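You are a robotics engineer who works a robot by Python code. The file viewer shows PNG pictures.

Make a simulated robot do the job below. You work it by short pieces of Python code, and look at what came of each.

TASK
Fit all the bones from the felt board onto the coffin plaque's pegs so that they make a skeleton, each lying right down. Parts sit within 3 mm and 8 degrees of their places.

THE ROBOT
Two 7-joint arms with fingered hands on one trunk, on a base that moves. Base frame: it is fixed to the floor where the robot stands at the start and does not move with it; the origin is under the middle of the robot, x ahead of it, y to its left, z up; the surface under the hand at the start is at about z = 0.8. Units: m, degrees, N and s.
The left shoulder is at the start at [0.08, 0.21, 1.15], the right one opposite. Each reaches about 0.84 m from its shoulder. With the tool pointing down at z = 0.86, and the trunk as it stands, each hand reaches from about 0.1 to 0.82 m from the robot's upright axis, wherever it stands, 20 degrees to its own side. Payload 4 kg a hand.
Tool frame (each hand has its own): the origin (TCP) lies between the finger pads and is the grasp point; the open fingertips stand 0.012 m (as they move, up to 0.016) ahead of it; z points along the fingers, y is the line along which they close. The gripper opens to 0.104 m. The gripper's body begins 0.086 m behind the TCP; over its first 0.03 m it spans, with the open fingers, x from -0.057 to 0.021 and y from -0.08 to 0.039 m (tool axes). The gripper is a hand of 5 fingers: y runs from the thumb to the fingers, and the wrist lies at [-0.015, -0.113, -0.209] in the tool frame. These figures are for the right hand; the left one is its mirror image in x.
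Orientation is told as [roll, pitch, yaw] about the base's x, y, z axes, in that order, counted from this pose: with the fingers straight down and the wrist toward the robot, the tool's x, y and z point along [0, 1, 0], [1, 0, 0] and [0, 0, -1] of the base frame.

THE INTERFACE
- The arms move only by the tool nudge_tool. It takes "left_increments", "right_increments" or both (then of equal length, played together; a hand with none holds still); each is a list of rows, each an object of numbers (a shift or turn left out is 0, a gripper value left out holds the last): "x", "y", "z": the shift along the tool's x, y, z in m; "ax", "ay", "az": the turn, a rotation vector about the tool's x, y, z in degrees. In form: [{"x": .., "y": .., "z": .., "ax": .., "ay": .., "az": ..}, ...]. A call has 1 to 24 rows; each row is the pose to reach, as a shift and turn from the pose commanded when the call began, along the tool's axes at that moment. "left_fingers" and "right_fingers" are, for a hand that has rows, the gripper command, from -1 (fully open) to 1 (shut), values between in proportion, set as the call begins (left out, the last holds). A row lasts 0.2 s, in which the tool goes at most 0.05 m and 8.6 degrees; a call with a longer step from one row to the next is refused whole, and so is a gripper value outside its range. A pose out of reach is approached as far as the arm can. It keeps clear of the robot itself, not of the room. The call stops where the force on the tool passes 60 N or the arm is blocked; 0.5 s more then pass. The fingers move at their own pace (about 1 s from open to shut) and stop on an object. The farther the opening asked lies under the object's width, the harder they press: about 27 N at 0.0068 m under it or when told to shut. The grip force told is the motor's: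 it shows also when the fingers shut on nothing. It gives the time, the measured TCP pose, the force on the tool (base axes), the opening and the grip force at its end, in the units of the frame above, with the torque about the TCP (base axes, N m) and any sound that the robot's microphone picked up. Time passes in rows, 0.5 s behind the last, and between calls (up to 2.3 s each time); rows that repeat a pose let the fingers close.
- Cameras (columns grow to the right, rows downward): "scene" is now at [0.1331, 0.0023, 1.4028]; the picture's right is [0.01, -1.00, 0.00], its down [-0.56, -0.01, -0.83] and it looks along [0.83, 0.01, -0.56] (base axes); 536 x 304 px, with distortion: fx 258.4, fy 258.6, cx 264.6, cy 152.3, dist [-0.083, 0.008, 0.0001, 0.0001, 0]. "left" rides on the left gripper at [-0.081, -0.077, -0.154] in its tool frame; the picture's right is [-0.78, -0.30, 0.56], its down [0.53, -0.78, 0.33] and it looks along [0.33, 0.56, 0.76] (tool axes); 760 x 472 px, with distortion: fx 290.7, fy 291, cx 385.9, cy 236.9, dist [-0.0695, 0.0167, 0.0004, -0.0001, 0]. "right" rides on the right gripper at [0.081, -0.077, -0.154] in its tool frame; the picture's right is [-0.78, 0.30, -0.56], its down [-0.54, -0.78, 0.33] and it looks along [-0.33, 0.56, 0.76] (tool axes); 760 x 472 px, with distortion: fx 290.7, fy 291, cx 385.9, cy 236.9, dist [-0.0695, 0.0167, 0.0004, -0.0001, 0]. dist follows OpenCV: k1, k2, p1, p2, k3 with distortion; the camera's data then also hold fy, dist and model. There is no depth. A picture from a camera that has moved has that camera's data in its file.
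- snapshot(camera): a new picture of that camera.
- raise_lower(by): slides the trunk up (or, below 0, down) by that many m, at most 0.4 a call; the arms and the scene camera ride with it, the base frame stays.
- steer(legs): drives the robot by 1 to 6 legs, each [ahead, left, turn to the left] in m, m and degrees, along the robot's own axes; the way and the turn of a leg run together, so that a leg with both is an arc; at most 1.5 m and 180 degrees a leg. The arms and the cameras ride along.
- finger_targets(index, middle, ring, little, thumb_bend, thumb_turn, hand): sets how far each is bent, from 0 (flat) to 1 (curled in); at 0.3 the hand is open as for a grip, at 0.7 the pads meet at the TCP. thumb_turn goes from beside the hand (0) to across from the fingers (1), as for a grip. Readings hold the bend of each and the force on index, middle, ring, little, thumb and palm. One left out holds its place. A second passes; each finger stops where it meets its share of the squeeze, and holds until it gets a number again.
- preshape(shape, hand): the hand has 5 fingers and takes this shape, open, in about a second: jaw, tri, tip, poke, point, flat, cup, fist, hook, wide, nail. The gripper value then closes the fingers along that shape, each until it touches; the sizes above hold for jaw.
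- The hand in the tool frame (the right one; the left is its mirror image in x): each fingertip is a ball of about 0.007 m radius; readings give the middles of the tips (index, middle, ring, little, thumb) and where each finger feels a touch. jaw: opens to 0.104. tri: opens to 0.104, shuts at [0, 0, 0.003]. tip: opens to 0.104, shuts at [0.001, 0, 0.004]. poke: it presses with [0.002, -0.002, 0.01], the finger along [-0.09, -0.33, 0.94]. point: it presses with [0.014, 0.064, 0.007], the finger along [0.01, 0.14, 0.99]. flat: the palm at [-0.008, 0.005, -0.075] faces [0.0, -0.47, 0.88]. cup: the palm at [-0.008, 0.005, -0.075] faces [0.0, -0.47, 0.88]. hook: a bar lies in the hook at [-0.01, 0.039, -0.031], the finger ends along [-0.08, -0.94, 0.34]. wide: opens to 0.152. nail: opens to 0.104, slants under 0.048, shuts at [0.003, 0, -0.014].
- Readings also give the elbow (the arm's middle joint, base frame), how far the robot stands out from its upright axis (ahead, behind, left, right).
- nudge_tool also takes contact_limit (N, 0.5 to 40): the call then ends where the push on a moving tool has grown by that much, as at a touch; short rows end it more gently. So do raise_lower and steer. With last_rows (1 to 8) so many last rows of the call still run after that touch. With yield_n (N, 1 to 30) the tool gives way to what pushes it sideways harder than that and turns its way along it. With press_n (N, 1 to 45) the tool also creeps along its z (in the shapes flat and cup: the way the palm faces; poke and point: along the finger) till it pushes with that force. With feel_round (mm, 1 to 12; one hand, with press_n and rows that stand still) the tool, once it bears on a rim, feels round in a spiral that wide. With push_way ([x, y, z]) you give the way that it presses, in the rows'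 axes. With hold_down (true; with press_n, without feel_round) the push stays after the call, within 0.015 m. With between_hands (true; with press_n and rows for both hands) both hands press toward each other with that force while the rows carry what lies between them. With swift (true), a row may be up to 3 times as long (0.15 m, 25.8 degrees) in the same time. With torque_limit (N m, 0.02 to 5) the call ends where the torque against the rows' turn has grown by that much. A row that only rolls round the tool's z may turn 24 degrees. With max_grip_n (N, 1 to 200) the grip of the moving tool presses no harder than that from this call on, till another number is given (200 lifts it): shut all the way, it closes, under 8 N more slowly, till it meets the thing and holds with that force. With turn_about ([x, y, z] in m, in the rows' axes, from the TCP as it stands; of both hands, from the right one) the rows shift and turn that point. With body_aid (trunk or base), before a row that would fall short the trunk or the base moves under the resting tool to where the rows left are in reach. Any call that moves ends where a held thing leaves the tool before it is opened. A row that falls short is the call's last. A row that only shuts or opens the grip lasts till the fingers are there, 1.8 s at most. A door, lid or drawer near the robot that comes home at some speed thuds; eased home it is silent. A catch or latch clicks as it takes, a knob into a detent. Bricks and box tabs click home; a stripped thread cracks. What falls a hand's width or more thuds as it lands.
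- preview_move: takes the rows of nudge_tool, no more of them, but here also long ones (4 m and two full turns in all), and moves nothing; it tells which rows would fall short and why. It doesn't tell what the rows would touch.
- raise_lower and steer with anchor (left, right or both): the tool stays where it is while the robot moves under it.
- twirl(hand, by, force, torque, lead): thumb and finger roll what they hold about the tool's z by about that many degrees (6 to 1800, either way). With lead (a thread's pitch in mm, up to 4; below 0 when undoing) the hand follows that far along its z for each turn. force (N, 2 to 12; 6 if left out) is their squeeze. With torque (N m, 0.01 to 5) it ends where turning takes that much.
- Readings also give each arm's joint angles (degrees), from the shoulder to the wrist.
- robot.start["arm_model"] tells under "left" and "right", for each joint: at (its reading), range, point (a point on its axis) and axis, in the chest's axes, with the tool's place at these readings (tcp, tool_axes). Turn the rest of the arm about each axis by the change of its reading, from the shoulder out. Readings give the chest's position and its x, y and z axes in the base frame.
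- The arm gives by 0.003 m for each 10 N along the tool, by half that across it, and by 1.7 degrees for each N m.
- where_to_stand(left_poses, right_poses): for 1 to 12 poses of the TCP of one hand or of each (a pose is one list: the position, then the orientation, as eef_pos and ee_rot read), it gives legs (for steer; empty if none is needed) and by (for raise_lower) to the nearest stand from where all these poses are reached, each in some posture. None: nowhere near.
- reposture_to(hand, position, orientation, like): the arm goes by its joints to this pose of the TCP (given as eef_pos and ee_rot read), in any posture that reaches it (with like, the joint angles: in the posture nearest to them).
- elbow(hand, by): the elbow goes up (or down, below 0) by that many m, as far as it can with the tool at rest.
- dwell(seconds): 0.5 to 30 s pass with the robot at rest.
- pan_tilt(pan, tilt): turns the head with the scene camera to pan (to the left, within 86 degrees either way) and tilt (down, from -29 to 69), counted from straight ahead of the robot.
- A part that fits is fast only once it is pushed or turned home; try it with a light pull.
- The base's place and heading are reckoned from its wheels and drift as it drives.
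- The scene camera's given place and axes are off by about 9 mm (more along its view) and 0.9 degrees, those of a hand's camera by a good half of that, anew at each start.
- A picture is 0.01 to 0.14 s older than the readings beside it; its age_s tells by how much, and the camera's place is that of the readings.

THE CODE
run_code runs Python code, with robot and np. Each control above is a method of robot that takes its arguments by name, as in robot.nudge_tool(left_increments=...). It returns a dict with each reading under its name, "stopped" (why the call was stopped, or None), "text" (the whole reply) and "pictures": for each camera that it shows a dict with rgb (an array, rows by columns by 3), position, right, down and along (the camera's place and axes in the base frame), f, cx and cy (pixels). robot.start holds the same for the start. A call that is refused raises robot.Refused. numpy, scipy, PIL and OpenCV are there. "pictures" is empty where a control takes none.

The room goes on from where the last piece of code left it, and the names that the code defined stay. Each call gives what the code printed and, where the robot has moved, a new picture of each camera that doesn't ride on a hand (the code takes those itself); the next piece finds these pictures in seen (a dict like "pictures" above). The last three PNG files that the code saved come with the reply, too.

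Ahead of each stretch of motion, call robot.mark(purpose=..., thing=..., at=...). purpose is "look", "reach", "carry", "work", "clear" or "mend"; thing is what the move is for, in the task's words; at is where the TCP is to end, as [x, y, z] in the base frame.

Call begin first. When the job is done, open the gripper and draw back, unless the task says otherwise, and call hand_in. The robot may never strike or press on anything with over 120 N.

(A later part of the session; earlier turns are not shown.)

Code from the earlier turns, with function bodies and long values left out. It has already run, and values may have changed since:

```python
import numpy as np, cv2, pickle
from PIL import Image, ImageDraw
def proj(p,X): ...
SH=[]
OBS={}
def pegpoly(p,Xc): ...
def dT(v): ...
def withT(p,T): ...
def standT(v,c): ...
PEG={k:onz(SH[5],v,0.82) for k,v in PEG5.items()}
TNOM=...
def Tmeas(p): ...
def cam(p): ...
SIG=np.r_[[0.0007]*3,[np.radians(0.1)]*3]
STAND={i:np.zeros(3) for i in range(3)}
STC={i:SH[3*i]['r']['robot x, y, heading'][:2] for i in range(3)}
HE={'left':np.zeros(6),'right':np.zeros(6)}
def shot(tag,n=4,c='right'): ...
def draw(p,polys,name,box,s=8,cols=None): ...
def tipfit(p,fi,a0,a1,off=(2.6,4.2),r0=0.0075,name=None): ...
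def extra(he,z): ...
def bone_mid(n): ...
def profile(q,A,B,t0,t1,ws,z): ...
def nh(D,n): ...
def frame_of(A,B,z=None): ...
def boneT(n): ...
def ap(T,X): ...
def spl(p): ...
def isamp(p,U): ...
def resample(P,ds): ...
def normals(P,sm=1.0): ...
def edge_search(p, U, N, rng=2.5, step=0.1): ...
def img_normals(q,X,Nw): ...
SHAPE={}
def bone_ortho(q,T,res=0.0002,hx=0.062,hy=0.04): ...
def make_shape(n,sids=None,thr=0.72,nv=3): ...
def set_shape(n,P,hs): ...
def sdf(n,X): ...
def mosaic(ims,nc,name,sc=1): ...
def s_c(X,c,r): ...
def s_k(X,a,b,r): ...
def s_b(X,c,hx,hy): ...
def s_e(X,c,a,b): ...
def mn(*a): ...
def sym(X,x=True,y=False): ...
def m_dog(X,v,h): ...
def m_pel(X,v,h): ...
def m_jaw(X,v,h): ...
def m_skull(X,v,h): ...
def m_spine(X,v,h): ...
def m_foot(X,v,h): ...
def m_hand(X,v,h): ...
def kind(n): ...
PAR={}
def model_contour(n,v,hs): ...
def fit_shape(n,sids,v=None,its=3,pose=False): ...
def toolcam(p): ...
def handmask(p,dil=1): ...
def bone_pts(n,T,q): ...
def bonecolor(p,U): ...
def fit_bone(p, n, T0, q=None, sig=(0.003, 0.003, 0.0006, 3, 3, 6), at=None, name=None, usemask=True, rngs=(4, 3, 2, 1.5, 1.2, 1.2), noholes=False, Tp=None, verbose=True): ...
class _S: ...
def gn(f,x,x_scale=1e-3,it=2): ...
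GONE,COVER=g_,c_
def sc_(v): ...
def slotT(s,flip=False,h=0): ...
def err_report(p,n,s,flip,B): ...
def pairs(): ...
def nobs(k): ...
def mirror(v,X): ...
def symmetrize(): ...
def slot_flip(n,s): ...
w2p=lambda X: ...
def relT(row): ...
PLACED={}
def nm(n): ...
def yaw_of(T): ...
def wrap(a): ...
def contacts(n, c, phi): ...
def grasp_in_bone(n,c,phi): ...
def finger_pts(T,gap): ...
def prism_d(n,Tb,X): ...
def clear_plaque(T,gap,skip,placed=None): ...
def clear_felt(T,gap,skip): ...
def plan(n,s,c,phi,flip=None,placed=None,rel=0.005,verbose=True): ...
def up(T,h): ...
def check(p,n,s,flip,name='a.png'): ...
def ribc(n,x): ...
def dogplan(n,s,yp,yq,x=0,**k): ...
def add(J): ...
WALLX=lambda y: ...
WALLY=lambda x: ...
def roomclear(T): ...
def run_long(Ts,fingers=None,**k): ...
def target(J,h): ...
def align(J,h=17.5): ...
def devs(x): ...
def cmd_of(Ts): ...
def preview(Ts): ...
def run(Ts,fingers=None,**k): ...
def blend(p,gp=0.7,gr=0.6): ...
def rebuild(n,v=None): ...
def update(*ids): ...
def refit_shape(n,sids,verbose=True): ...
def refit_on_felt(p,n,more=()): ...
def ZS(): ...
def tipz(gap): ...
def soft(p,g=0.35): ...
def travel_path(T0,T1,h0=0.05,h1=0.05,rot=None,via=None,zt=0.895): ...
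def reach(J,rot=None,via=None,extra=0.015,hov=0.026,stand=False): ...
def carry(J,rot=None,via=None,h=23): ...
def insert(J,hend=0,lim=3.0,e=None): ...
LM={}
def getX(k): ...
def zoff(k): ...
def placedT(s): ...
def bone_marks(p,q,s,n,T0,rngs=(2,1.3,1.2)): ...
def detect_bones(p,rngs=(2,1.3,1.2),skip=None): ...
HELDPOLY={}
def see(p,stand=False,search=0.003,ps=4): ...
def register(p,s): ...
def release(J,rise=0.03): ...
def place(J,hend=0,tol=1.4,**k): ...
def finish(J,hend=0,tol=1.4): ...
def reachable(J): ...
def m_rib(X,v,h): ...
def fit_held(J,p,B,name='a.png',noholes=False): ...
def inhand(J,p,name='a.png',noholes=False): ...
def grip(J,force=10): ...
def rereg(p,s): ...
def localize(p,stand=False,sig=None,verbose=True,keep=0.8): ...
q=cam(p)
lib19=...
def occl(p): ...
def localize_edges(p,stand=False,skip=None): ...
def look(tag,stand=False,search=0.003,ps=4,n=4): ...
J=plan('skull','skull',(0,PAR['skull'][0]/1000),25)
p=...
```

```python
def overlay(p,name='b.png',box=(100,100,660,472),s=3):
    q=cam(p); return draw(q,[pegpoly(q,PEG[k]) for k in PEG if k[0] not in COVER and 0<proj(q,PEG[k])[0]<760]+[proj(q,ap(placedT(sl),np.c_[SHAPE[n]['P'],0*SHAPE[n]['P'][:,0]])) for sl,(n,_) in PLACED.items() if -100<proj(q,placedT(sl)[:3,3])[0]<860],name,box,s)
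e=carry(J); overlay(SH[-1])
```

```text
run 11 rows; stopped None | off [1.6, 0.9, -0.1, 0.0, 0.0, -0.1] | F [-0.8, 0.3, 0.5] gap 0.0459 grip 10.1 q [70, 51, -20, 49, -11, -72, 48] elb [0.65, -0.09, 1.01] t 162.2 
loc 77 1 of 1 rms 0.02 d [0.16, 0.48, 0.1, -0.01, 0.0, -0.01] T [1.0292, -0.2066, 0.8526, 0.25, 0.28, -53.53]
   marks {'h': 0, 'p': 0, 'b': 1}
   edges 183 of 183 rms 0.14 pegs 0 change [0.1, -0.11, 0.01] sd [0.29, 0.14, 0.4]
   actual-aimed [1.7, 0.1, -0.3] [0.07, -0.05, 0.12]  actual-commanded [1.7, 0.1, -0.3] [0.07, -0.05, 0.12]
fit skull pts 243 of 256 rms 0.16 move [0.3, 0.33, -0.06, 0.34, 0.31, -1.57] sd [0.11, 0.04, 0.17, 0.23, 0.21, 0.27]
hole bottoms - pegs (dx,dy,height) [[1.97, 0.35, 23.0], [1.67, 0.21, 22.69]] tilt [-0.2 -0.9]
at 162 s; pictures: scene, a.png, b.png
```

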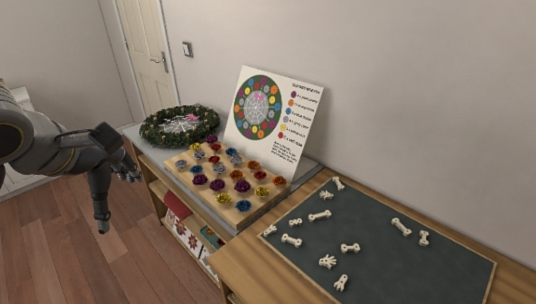

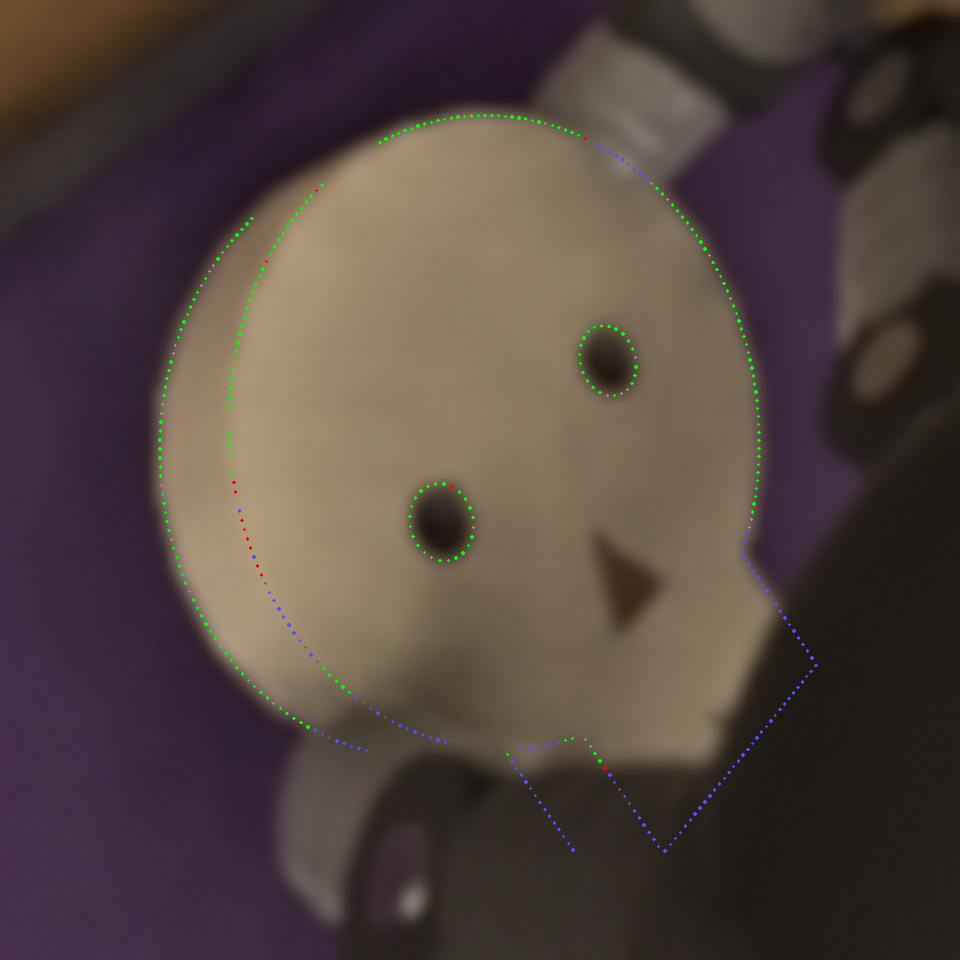

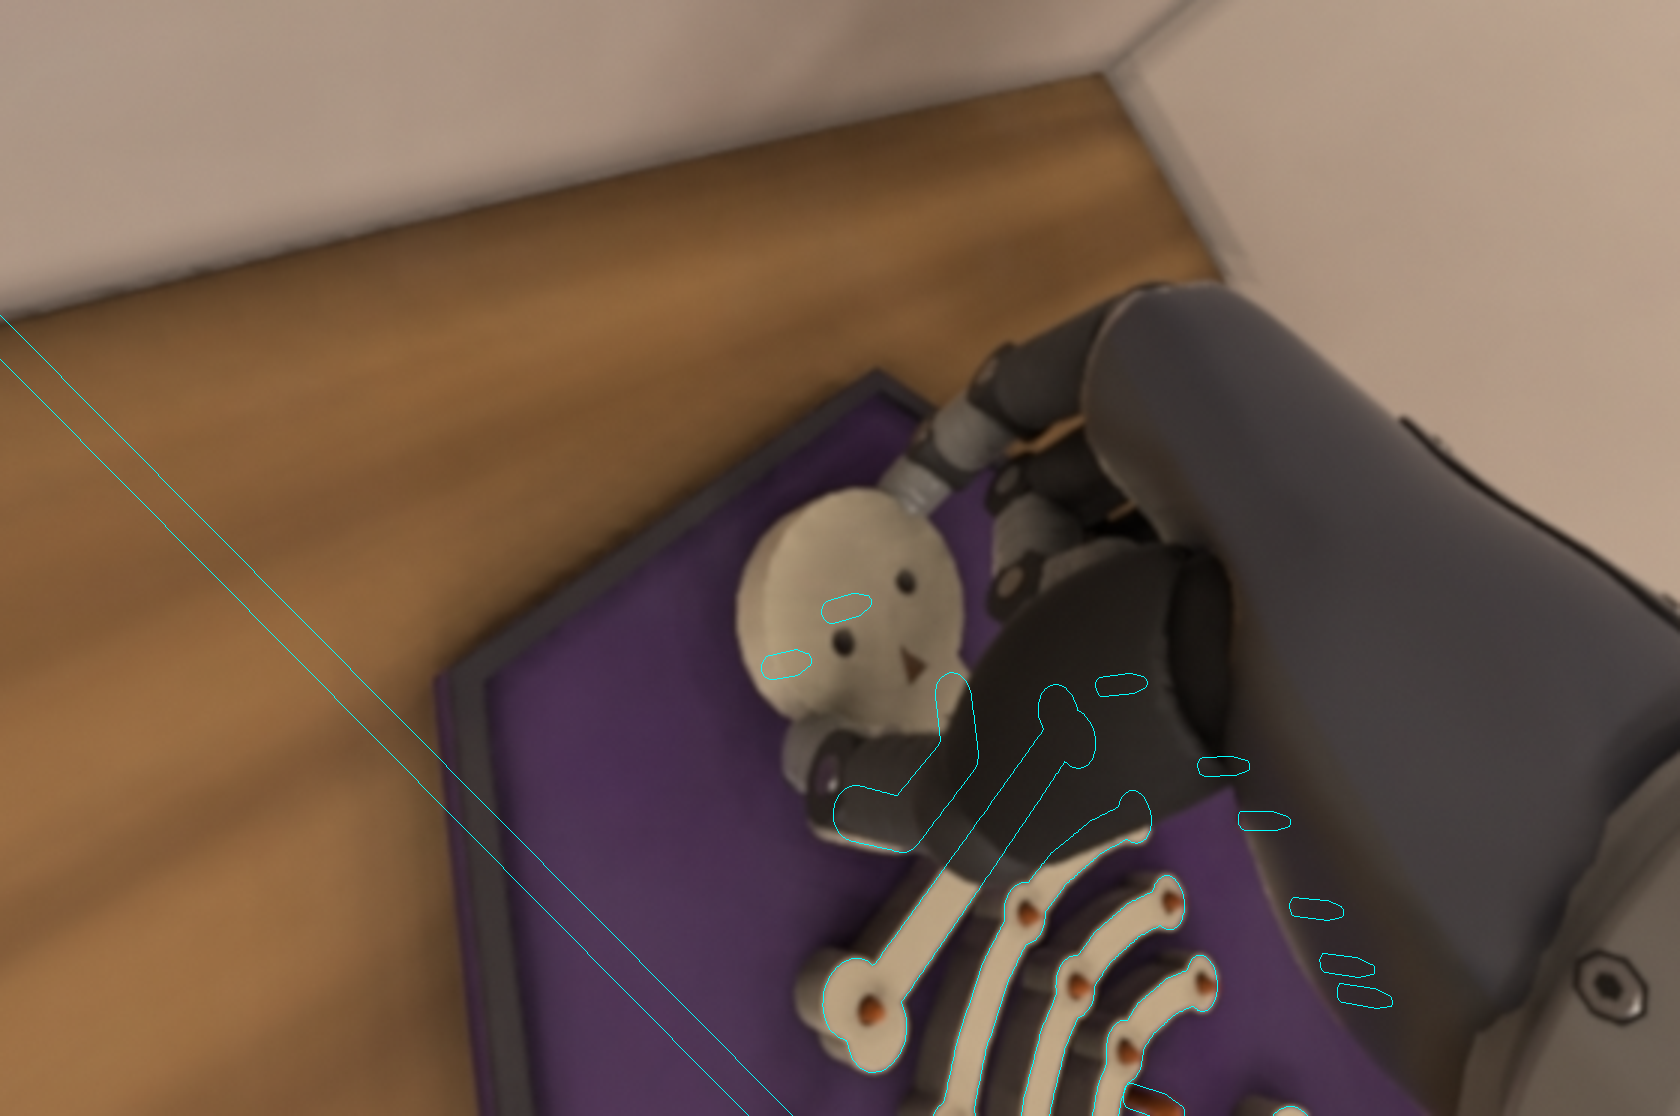

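```python
e=align(J)
assert np.abs(e[:,:2]).max()<1.4
e=insert(J,e=e); Image.open('a.png').save('b.png')
assert e[:,2].max()<3.5 and np.abs(e[:,:2]).max()<1.3
p=release(J)
```

```text
run 2 rows; stopped None | off [-0.4, 0.9, -0.4, 0.0, 0.1, 0.3] | F [0.0, 0.3, 0.0] gap 0.0459 grip 9.6 q [70, 50, -20, 49, -12, -71, 48] elb [0.65, -0.09, 1.0] t 162.9 
loc 78 1 of 1 rms 0.01 d [0.23, 0.43, 0.18, -0.01, 0.01, -0.01] T [1.0282, -0.206, 0.8477, -0.21, -0.32, -53.01]
   marks {'h': 0, 'p': 0, 'b': 1}
   edges 169 of 169 rms 0.16 pegs 0 change [0.01, -0.01, 0.06] sd [0.3, 0.14, 0.4]
   actual-aimed [0.8, 0.5, 0.5] [0.1, -0.16, -0.31]  actual-commanded [1.3, 0.5, 0.4] [0.13, -0.18, -0.25]
fit skull pts 249 of 268 rms 0.17 move [0.28, 0.32, -0.05, 0.39, 0.28, -1.5] sd [0.11, 0.04, 0.17, 0.23, 0.19, 0.27]
hole bottoms - pegs (dx,dy,height) [[0.85, 0.59, 17.99], [0.77, 0.49, 17.97]] tilt [-0.2 -0.1]
end height 0.2
run 12 rows; stopped None | off [-0.7, 0.6, -0.5, -0.1, -0.2, -0.2] | F [0.4, -0.4, 1.3] gap 0.0458 grip 10.3 q [70, 49, -20, 47, -12, -68, 49] elb [0.65, -0.09, 1.0] t 165.6 
[9.7, 0.0, 0.0, 0.0, 9.7, 0.0]
no landmarks
no landmarks
   marks {'h': 0, 'p': 0, 'b': 0}
   edges 112 of 114 rms 0.14 pegs 0 change [0.36, 0.67, 0.35] sd [0.34, 0.14, 0.4]
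   actual-aimed [-0.2, -0.4, -0.1] [-0.16, 0.04, 0.11]  actual-commanded [0.6, -0.2, 0.0] [-0.09, -0.05, 0.02]
fit skull pts 220 of 228 rms 0.17 move [0.08, 0.37, 0.05, 0.54, 0.43, -1.24] sd [0.1, 0.04, 0.16, 0.22, 0.19, 0.47]
hole bottoms - pegs (dx,dy,height) [[-0.24, -0.23, 0.16], [-0.08, -0.29, 0.15]] tilt [-0.1 -0. ]
pinch middle off by -0.2
run 5 rows; stopped None | off [-2.1, -0.9, -0.5, 0.0, -0.1, -0.1] | F [0.2, -0.3, -0.2] gap 0.0598 grip 0.1 q [71, 50, -21, 51, -11, -73, 48] elb [0.65, -0.09, 1.0] t 167.7 
loc 80 1 of 1 rms 0.01 d [0.31, -0.03, 0.31, -0.01, 0.01, 0.01] T [1.026, -0.2076, 0.8594, -0.56, -0.33, -52.66]
   marks {'h': 0, 'p': 0, 'b': 1}
   edges 214 of 215 rms 0.15 pegs 0 change [0.58, -0.08, -0.29] sd [0.25, 0.14, 0.36]
   actual-aimed [-0.9, -0.3, -0.1] [-0.07, 0.08, 0.03]  actual-commanded [-0.5, -0.3, -0.0] [-0.08, 0.04, 0.01]
fit skull pts 288 of 289 rms 0.14 move [0.25, -0.53, -0.51, 0.29, -0.27, 0.03] sd [0.1, 0.05, 0.19, 0.19, 0.19, 0.17]
hole bottoms - pegs (dx,dy,height) [[-0.42, -0.35, -0.56], [-0.39, -0.43, -0.46]] tilt [-0.3  0.2]
at 168 s; pictures: scene, b.png, a.png
```

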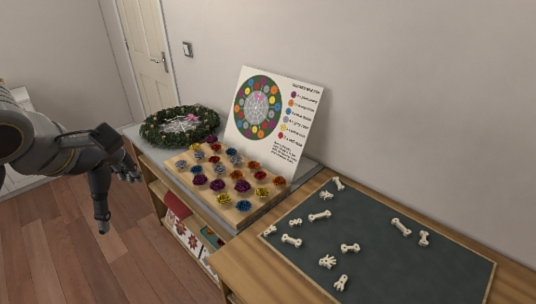

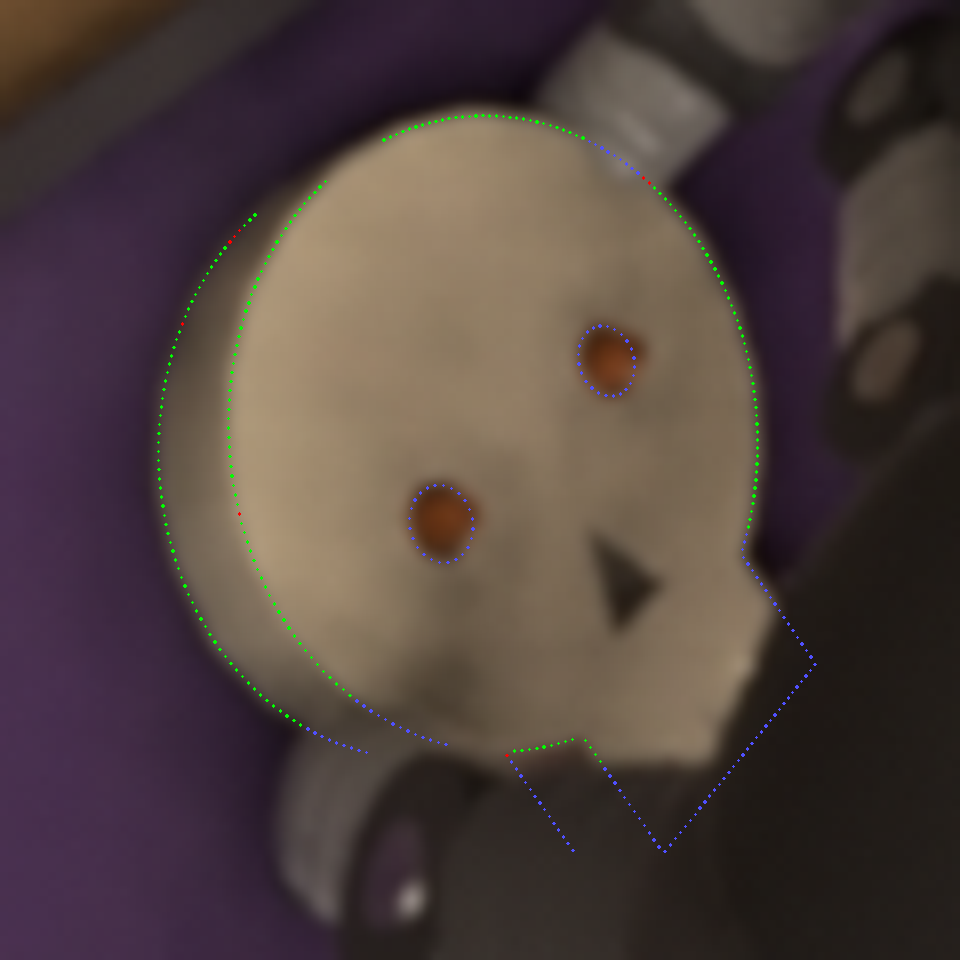

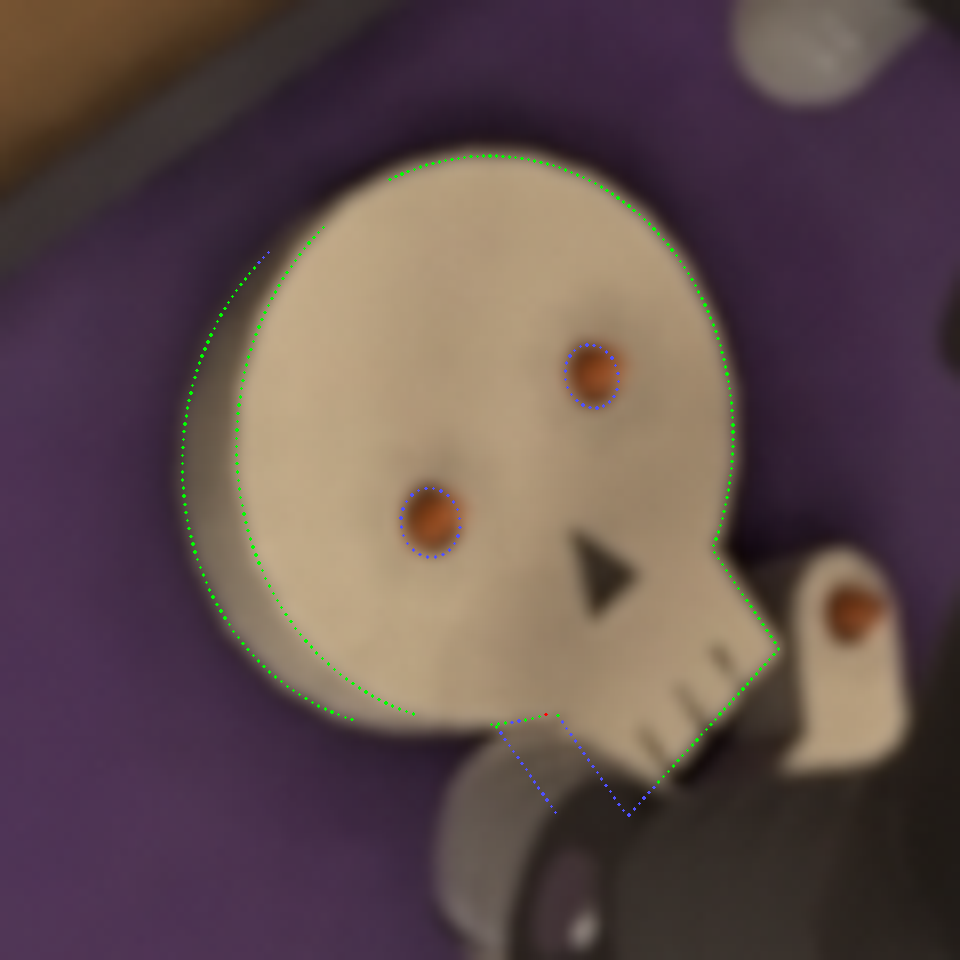

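```python
J=dogplan('humA','humR',-19,-60)
p=reach(J); Image.open('a.png').save('b.png')
assert FITINFO[1].sum()>150
p=grip(J)
```

```text
humA -> humR w 10.8 contact angles [0.0, -0.0] pick [1.007 0.289] -19 place [ 0.944 -0.306] -59 felt (37.9, 'foreB') plaque (3.5, 'rib1') hmin 0 com off [ 0.7 -0.6]
run 14 rows; stopped None | off [-2.6, 0.5, -1.1, -0.2, 0.2, 0.2] | F [-0.1, -0.4, -0.3] gap 0.0257 grip 0.0 q [22, 58, -31, 37, -8, -74, 67] elb [0.68, 0.1, 1.04] t 171.3 
loc 81 1 of 1 rms 0.03 d [0.83, 0.11, 0.22, -0.0, 0.01, 0.0] T [1.0071, 0.2873, 0.8484, 0.2, -0.2, -19.37]
   marks {'h': 1, 'p': 0, 'b': 0}
   actual-aimed [-0.2, -1.7, 0.4] [0.12, -0.25, -0.3]  actual-commanded [-0.2, -1.7, 0.4] [0.12, -0.25, -0.3]
shape humA [0.88, 4.51, 7.6, 5.42] hole r 2.99 shift [-0.08, -0.02] 0.01
fit humA pts 307 of 312 rms 0.13 move [0.32, 0.32, -0.81, 0.74, -0.32, -0.11] sd [0.12, 0.12, 0.29, 0.3, 0.23, 0.1]
run 5 rows; stopped None | off [-0.3, 0.2, -1.5, -0.1, 0.0, -0.2] | F [-0.1, -0.8, 0.0] gap 0.0257 grip 0.1 q [21, 58, -31, 33, -8, -70, 69] elb [0.68, 0.1, 1.03] t 172.6 
loc 82 1 of 1 rms 0.02 d [0.51, -0.12, 0.25, 0.0, -0.0, -0.0] T [1.0074, 0.2892, 0.8229, 0.02, -0.17, -18.88]
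   marks {'h': 1, 'p': 0, 'b': 0}
   actual-aimed [-0.0, 0.2, 1.4] [-0.03, -0.17, 0.1]  actual-commanded [-0.1, -0.2, 1.5] [0.02, -0.27, -0.02]
run 3 rows; stopped None | off [-0.1, 0.5, -0.4, -0.1, -0.0, -0.1] | F [-0.2, 0.4, 0.0] gap 0.0067 grip 9.5 q [21, 58, -31, 33, -8, -70, 69] elb [0.68, 0.1, 1.03] t 174.5 
[9.2, 0.0, 0.1, 0.0, 9.2, 0.0] [0.0013, 0.0102, 0.0039] [-0.0002, -0.0104, 0.0034] [[0.0007, 0.0055, 0.0043], None, None, None, [-0.0001, -0.0052, 0.0025]]
fit humA pts 214 of 225 rms 0.19 move [0.13, 1.07, 0.24, -0.38, -0.09, 1.84] sd [0.09, 0.1, 0.19, 0.37, 0.28, 0.12]
at 174 s; pictures: scene, b.png, a.png
```

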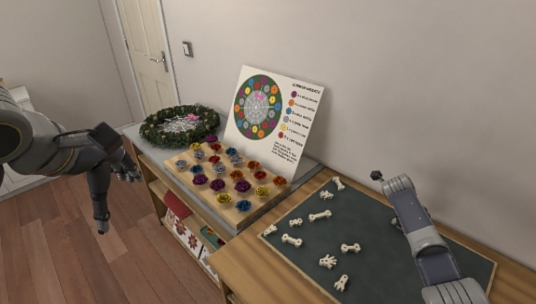

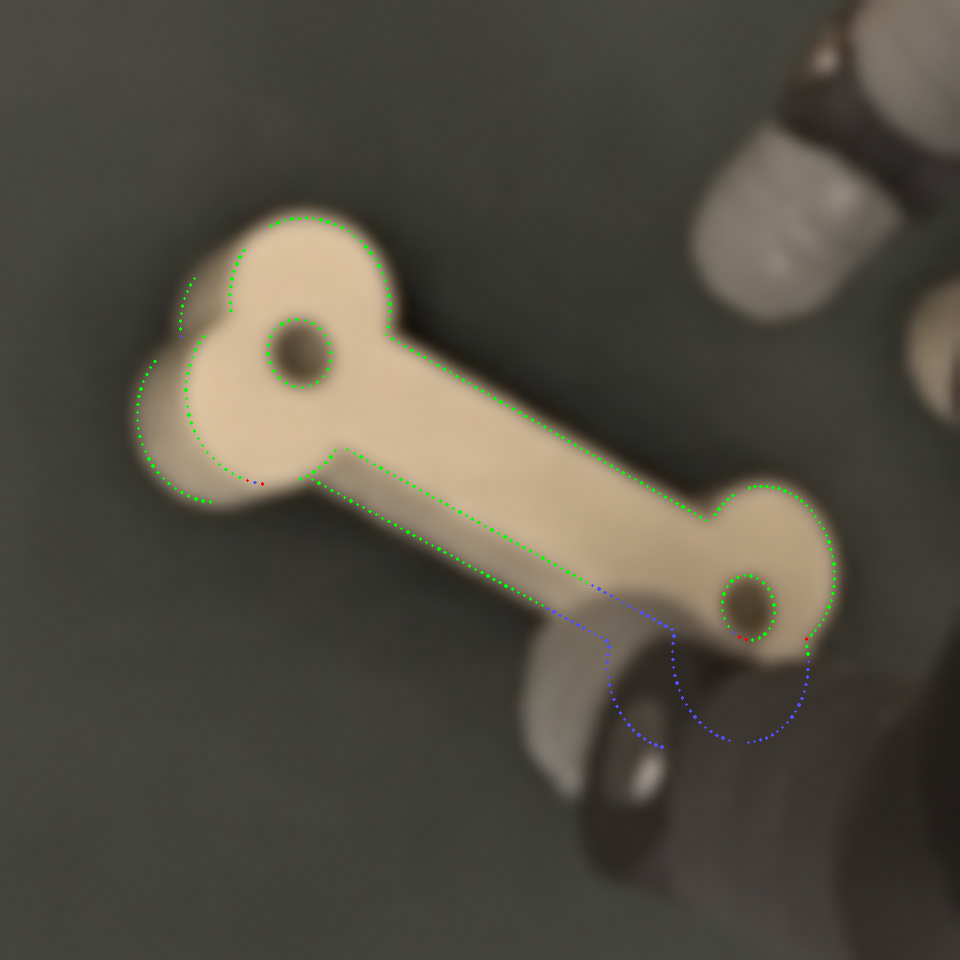

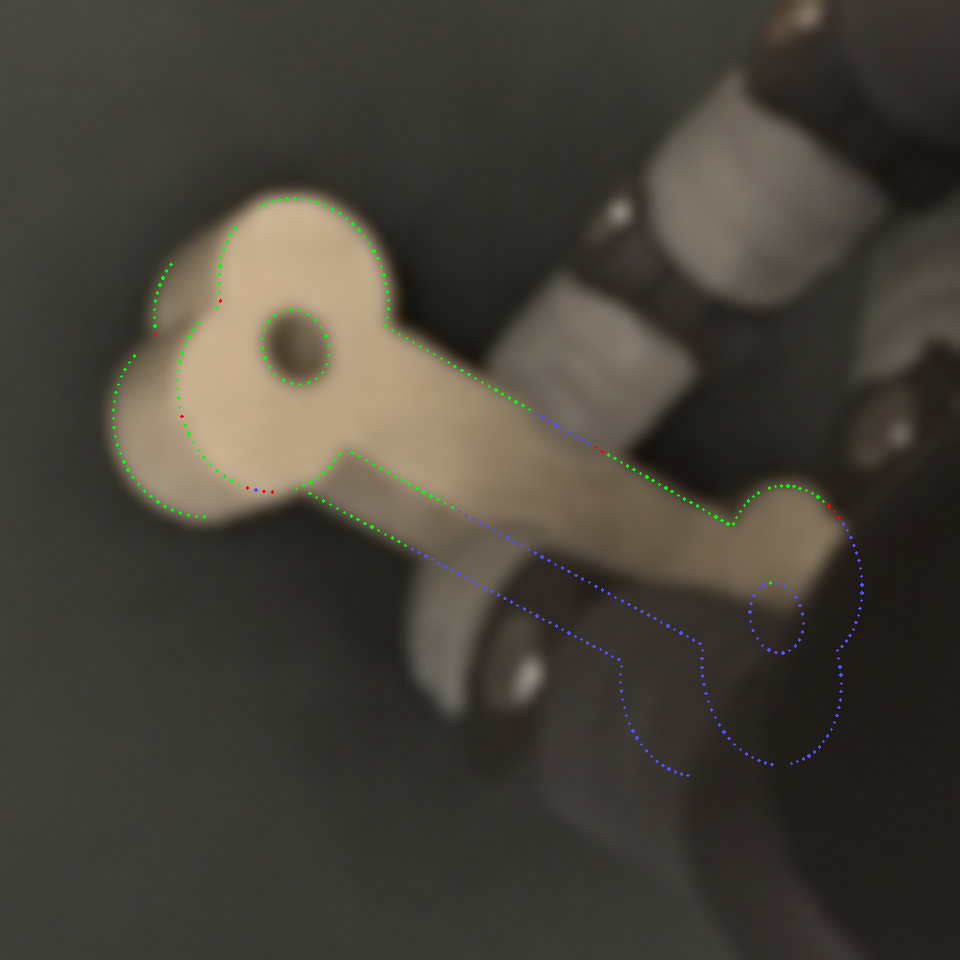

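```python
p=place(J)
```

```text
run 17 rows; stopped None | off [-0.4, -0.8, -0.4, -0.2, -0.1, -0.2] | F [-0.4, 0.2, 0.0] gap 0.0067 grip 10.3 q [84, 42, -17, 63, -12, -74, 41] elb [0.6, -0.12, 0.97] t 179.0 
loc 84 11 of 11 rms 0.21 d [0.34, 1.1, 0.61, -0.01, -0.05, -0.09] T [0.9438, -0.3044, 0.8539, 0.03, -0.7, -60.99]
   marks {'h': 0, 'p': 3, 'b': 8}
   edges 571 of 574 rms 0.18 pegs 0 change [0.01, -0.03, 0.04] sd [0.06, 0.06, 0.14]
   actual-aimed [0.5, 0.1, -0.5] [-0.18, 0.01, 0.16]  actual-commanded [0.5, 0.1, -0.5] [-0.18, 0.01, 0.16]
fit humA pts 197 of 215 rms 0.18 move [-0.19, 1.43, 0.41, -1.29, -0.41, 1.58] sd [0.09, 0.1, 0.19, 0.42, 0.27, 0.14]
hole bottoms - pegs (dx,dy,height) [[0.85, -0.0, 22.48], [0.74, 0.02, 22.83]] tilt [ 0.7 -0.5]
run 2 rows; stopped None | off [0.7, 0.5, 1.2, 0.4, -0.2, -0.0] | F [-0.7, 0.1, -0.1] gap 0.0067 grip 9.9 q [84, 41, -17, 63, -13, -73, 42] elb [0.6, -0.11, 0.97] t 179.6 
loc 85 11 of 11 rms 0.18 d [-0.22, -0.29, 0.36, 0.01, -0.06, -0.05] T [0.9435, -0.3039, 0.8478, 0.18, -1.1, -60.98]
   marks {'h': 0, 'p': 3, 'b': 8}
   edges 558 of 561 rms 0.17 pegs 0 change [0.02, -0.03, 0.02] sd [0.05, 0.05, 0.13]
   actual-aimed [0.6, 0.4, -0.9] [0.16, 0.42, -0.08]  actual-commanded [0.8, 0.4, -1.0] [0.07, 0.43, 0.01]
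fit humA pts 199 of 214 rms 0.18 move [-0.15, 1.54, 0.21, -0.86, -0.38, 1.63] sd [0.09, 0.1, 0.2, 0.42, 0.27, 0.13]
hole bottoms - pegs (dx,dy,height) [[0.62, 0.25, 16.29], [0.53, 0.23, 16.52]] tilt [0.2 0.2]
end height 0.2
run 11 rows; stopped None | off [-1.5, 0.0, -0.8, 0.1, 0.1, 0.1] | F [0.4, -1.1, -0.1] gap 0.0067 grip 10.1 q [84, 40, -17, 62, -13, -71, 42] elb [0.59, -0.11, 0.97] t 182.0 
[9.7, 0.1, 0.0, 0.1, 9.1, 0.0]
loc 86 9 of 9 rms 0.16 d [0.95, 0.31, 0.09, 0.02, -0.07, -0.15] T [0.9425, -0.3043, 0.8326, 0.52, -0.89, -60.98]
   marks {'h': 0, 'p': 3, 'b': 6}
   edges 546 of 550 rms 0.18 pegs 0 change [-0.01, -0.07, -0.01] sd [0.04, 0.05, 0.13]
   actual-aimed [-0.4, -0.1, 1.0] [0.18, -0.04, -0.05]  actual-commanded [0.0, 0.1, 0.5] [0.18, 0.15, -0.02]
fit humA pts 192 of 194 rms 0.16 move [-0.23, 1.64, 0.26, -1.55, 0.13, 1.57] sd [0.09, 0.1, 0.19, 0.34, 0.26, 0.13]
hole bottoms - pegs (dx,dy,height) [[-0.18, 0.03, 1.57], [-0.31, 0.07, 1.01]] tilt [-0.1 -1. ]
pinch middle off by 1.5
run 5 rows; stopped None | off [0.5, 0.8, 0.6, 0.0, 0.1, 0.1] | F [-0.6, -0.6, -0.3] gap 0.0193 grip 0.0 q [84, 42, -16, 65, -13, -75, 40] elb [0.6, -0.11, 0.98] t 184.2 
loc 87 11 of 11 rms 0.21 d [-0.16, 0.48, -1.16, 0.0, -0.07, -0.09] T [0.9428, -0.3047, 0.8627, 0.57, -0.9, -60.98]
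   marks {'h': 0, 'p': 2, 'b': 9}
   edges 588 of 591 rms 0.17 pegs 0 change [-0.02, -0.05, 0.02] sd [0.06, 0.07, 0.15]
   actual-aimed [0.2, -0.4, 0.4] [0.1, -0.06, -0.02]  actual-commanded [0.2, -0.3, 0.5] [0.17, 0.05, -0.01]
fit humA pts 241 of 249 rms 0.14 move [-0.05, -0.22, -0.54, 0.2, -0.47, -0.17] sd [0.14, 0.14, 0.35, 0.33, 0.27, 0.12]
hole bottoms - pegs (dx,dy,height) [[-0.05, 0.09, -0.75], [-0.2, 0.18, -0.34]] tilt [0.3 0.4]
at 184 s; pictures: scene, b.png, a.png
```

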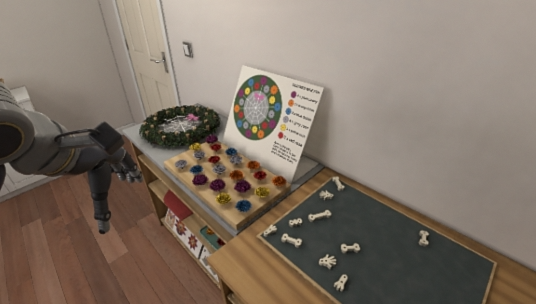

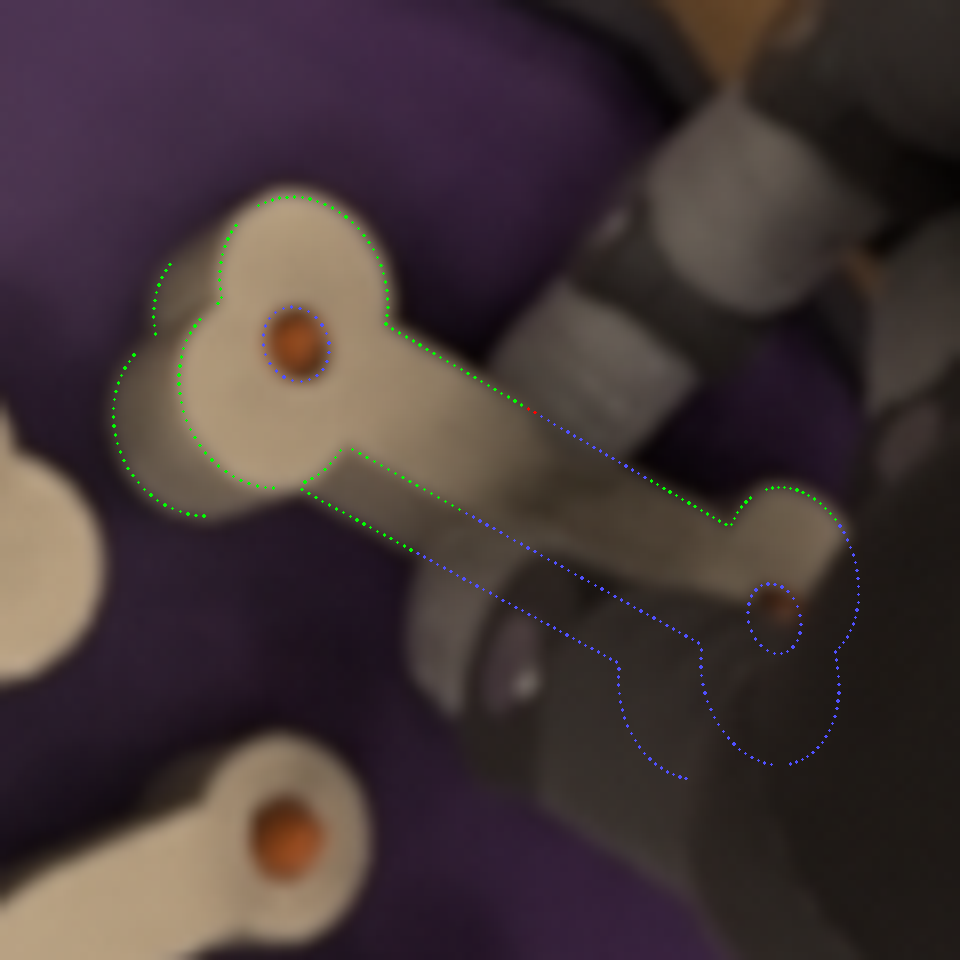

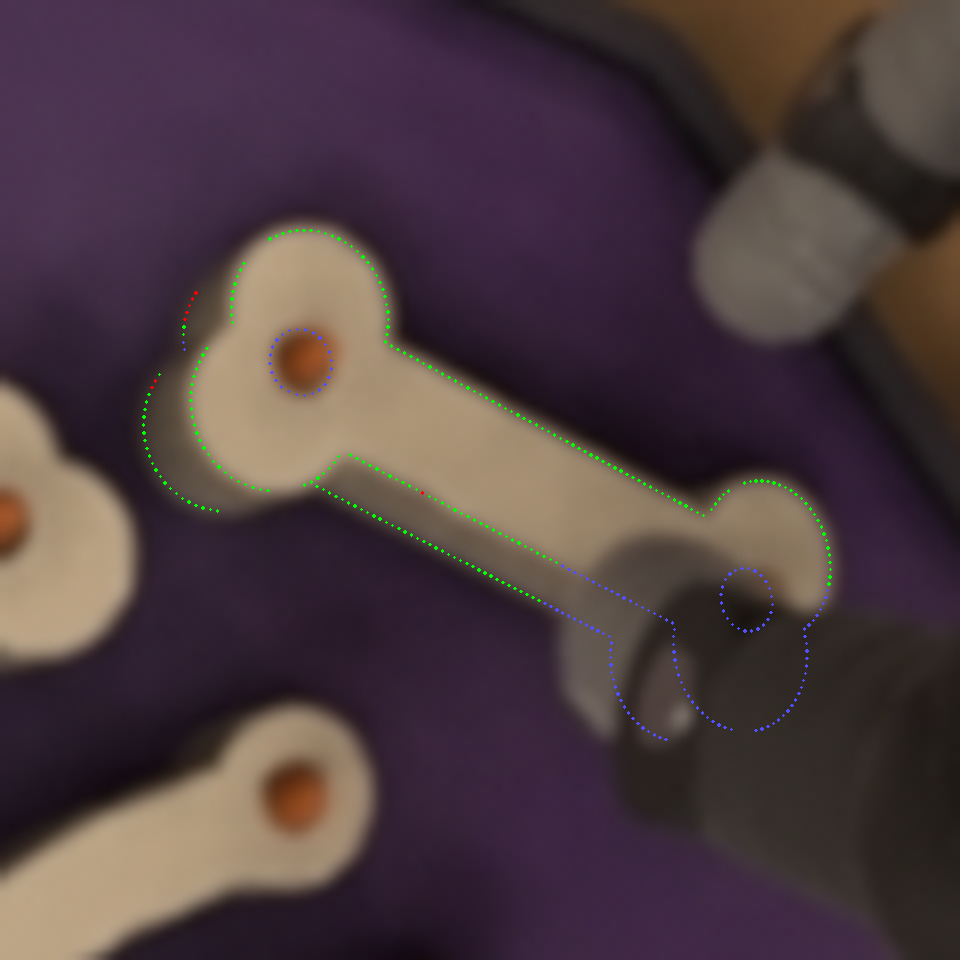

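```python
import inspect
d='/workdir/runs/start0/'
files=['lib.py']+[f'lib{i}.py' for i in range(2,20)]
defs={}
for fn in files:
    src=open(d+fn).read()
    import ast
    t=ast.parse(src)
    for node in t.body:
        if isinstance(node,ast.FunctionDef):
            defs[node.name]=(fn,ast.get_source_segment(src,node))
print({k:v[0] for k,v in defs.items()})
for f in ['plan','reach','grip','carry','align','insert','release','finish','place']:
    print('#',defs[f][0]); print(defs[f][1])
```

```text
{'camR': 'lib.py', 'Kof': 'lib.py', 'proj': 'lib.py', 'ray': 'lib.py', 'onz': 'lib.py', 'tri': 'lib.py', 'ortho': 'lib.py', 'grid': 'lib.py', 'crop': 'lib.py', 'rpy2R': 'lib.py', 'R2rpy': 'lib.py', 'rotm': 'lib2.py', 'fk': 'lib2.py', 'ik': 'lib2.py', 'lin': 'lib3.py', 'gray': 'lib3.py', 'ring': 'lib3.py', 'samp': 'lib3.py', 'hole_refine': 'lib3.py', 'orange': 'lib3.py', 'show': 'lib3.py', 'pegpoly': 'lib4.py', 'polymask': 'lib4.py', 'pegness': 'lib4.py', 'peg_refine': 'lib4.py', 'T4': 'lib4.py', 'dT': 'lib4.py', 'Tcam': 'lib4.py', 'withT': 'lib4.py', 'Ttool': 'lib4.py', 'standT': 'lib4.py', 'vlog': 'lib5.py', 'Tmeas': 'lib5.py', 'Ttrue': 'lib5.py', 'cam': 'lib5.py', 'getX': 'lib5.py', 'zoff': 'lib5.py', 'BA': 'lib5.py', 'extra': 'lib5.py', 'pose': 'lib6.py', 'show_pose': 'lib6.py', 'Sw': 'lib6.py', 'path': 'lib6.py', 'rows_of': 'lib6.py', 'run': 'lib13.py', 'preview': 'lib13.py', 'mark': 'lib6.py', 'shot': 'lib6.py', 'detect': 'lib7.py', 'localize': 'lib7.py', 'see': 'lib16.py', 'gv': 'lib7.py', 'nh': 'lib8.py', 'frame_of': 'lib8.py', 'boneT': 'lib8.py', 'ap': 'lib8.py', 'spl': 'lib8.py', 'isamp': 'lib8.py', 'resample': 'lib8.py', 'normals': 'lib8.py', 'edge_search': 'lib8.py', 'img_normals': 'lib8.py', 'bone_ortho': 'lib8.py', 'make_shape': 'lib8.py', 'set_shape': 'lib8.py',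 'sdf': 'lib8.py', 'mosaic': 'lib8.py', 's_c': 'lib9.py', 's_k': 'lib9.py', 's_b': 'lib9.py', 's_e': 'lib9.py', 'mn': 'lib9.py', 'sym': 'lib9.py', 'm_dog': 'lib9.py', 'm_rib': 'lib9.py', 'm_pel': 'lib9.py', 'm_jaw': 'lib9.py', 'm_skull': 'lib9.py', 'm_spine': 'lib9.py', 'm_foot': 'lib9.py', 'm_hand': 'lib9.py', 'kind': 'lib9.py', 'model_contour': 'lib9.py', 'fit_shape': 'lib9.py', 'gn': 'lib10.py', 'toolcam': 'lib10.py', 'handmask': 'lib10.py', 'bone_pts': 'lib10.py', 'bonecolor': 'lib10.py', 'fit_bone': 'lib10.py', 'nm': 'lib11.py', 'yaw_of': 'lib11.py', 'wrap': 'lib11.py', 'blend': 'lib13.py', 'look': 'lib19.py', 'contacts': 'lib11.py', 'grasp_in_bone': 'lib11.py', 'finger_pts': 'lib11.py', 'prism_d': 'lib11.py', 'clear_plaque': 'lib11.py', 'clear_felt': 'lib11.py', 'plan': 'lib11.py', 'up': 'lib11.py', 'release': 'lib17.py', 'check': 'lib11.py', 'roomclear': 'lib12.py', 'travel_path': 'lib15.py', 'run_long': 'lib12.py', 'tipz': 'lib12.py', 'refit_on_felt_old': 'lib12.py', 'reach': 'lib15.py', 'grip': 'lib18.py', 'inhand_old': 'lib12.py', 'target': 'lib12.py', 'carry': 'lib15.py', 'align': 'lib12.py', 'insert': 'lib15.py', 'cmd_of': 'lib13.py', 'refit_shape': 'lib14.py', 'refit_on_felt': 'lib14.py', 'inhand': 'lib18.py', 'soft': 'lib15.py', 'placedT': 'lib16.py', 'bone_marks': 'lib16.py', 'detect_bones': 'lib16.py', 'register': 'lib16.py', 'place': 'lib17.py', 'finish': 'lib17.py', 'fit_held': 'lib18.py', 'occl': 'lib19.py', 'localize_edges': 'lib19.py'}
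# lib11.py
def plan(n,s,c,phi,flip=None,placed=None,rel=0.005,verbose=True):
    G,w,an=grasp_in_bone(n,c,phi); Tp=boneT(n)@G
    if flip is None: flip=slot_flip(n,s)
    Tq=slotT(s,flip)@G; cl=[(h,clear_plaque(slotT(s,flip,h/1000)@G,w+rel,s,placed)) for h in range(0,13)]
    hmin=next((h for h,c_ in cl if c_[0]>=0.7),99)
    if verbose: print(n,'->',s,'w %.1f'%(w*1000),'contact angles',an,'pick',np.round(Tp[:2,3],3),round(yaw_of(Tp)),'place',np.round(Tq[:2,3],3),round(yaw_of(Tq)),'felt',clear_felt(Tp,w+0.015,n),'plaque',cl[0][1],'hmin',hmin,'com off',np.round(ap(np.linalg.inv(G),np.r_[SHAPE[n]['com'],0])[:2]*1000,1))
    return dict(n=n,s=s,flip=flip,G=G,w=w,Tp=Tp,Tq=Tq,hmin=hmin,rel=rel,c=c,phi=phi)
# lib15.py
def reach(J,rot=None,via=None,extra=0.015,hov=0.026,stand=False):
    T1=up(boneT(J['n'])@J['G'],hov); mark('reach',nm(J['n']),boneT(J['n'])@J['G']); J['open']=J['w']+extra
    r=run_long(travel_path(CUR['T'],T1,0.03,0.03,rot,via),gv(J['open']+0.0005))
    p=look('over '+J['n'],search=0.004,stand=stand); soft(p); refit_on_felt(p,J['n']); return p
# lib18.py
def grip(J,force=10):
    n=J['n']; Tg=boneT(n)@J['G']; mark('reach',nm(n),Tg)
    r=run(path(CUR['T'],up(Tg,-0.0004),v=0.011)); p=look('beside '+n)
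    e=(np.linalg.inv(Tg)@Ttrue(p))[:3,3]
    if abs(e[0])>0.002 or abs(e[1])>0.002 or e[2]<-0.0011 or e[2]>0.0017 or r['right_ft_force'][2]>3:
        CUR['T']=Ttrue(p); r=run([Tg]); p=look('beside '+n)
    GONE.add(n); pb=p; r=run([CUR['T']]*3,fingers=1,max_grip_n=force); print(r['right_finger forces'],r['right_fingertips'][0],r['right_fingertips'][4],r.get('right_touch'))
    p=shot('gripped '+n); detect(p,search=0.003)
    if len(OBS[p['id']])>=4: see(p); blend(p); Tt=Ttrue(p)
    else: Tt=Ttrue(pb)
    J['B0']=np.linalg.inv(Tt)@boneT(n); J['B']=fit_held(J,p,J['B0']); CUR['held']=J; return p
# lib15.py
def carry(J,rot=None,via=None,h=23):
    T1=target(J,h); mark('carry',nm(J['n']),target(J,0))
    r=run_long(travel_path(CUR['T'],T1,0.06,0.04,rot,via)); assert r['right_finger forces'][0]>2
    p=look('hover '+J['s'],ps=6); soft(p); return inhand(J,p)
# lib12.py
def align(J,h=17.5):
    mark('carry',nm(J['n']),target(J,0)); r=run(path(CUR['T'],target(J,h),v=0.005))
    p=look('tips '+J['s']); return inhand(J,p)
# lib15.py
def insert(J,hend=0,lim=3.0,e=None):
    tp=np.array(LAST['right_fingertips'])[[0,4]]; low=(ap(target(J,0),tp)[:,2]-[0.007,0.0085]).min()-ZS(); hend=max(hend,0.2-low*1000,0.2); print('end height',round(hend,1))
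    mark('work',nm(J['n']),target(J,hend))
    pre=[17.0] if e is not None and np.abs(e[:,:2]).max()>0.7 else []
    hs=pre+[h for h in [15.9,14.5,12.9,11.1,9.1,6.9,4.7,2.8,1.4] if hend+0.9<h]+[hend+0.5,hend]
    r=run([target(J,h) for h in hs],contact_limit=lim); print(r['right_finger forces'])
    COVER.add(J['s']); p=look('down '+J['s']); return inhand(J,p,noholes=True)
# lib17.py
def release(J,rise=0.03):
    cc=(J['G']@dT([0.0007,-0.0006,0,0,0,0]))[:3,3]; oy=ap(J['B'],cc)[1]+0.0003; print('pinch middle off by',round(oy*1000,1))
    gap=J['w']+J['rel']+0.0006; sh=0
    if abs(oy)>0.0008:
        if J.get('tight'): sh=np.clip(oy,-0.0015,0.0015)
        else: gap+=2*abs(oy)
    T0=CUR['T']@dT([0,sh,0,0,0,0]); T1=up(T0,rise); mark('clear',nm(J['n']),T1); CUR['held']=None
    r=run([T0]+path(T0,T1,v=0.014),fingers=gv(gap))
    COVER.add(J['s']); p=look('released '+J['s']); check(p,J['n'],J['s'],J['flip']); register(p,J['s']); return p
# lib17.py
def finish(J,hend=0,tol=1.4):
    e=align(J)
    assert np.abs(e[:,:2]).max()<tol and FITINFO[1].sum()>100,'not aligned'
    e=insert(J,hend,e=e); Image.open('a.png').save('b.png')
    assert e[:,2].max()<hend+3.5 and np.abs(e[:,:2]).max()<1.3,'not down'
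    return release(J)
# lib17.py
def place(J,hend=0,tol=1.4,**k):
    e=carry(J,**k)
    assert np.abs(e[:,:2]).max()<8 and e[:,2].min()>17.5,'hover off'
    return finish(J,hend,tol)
at 184 s; pictures: none, as the robot has not moved
```

```python
J=dogplan('foreA','foreR',50,-83); reachable(J)
p=shot('overview',c='scene'); Image.fromarray(p['rgb']).resize((1608,912),Image.LANCZOS).save('a.png')
for f in ['see','blend','localize','detect','soft','refit_on_felt','fit_held','cmd_of','Ttrue','Tmeas','standT','grasp_in_bone','contacts']:
    print('#',defs[f][0]); print(defs[f][1])
```

```text
foreA -> foreR w 8.8 contact angles [0.0, -0.0] pick [0.819 0.357] 50 place [ 0.881 -0.326] -83 felt (47.7, 'handA') plaque (9.0, 'rim') hmin 0 com off [ 0.7 -0.6]
    foreA room 0.133 | every row is in reach
# lib16.py
# lib13.py
# lib7.py
        x=gn(lambda x:np.r_[(w[:,None]*e(x)).ravel()/0.15,x[:6]/sig,(x[6:]-s0)/[0.02,0.02,0.03]],x,x_scale=1e-3).x
        n=np.linalg.norm(e(x),axis=1); w=1/np.sqrt(1+(n/0.35)**2)
    p['d']=x[:6]
    if stand: STAND[s]=x[6:]
    for k,a in zip(ks,n):
        if a>keep: del O[k]
    if verbose: print('loc',p['id'],len(O),'of',len(ks),'rms %.2f'%np.sqrt(np.mean(n[n<=keep]**2)),'d',np.round(np.r_[x[:3]*1000,np.degrees(x[3:6])],2).tolist(),'T',show_pose(Ttrue(p)))
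# lib7.py
# lib15.py
# lib14.py
# lib18.py
# lib13.py
# lib5.py
# lib5.py
# lib4.py
# lib11.py
# lib11.py
at 184 s; pictures: scene, a.png
```

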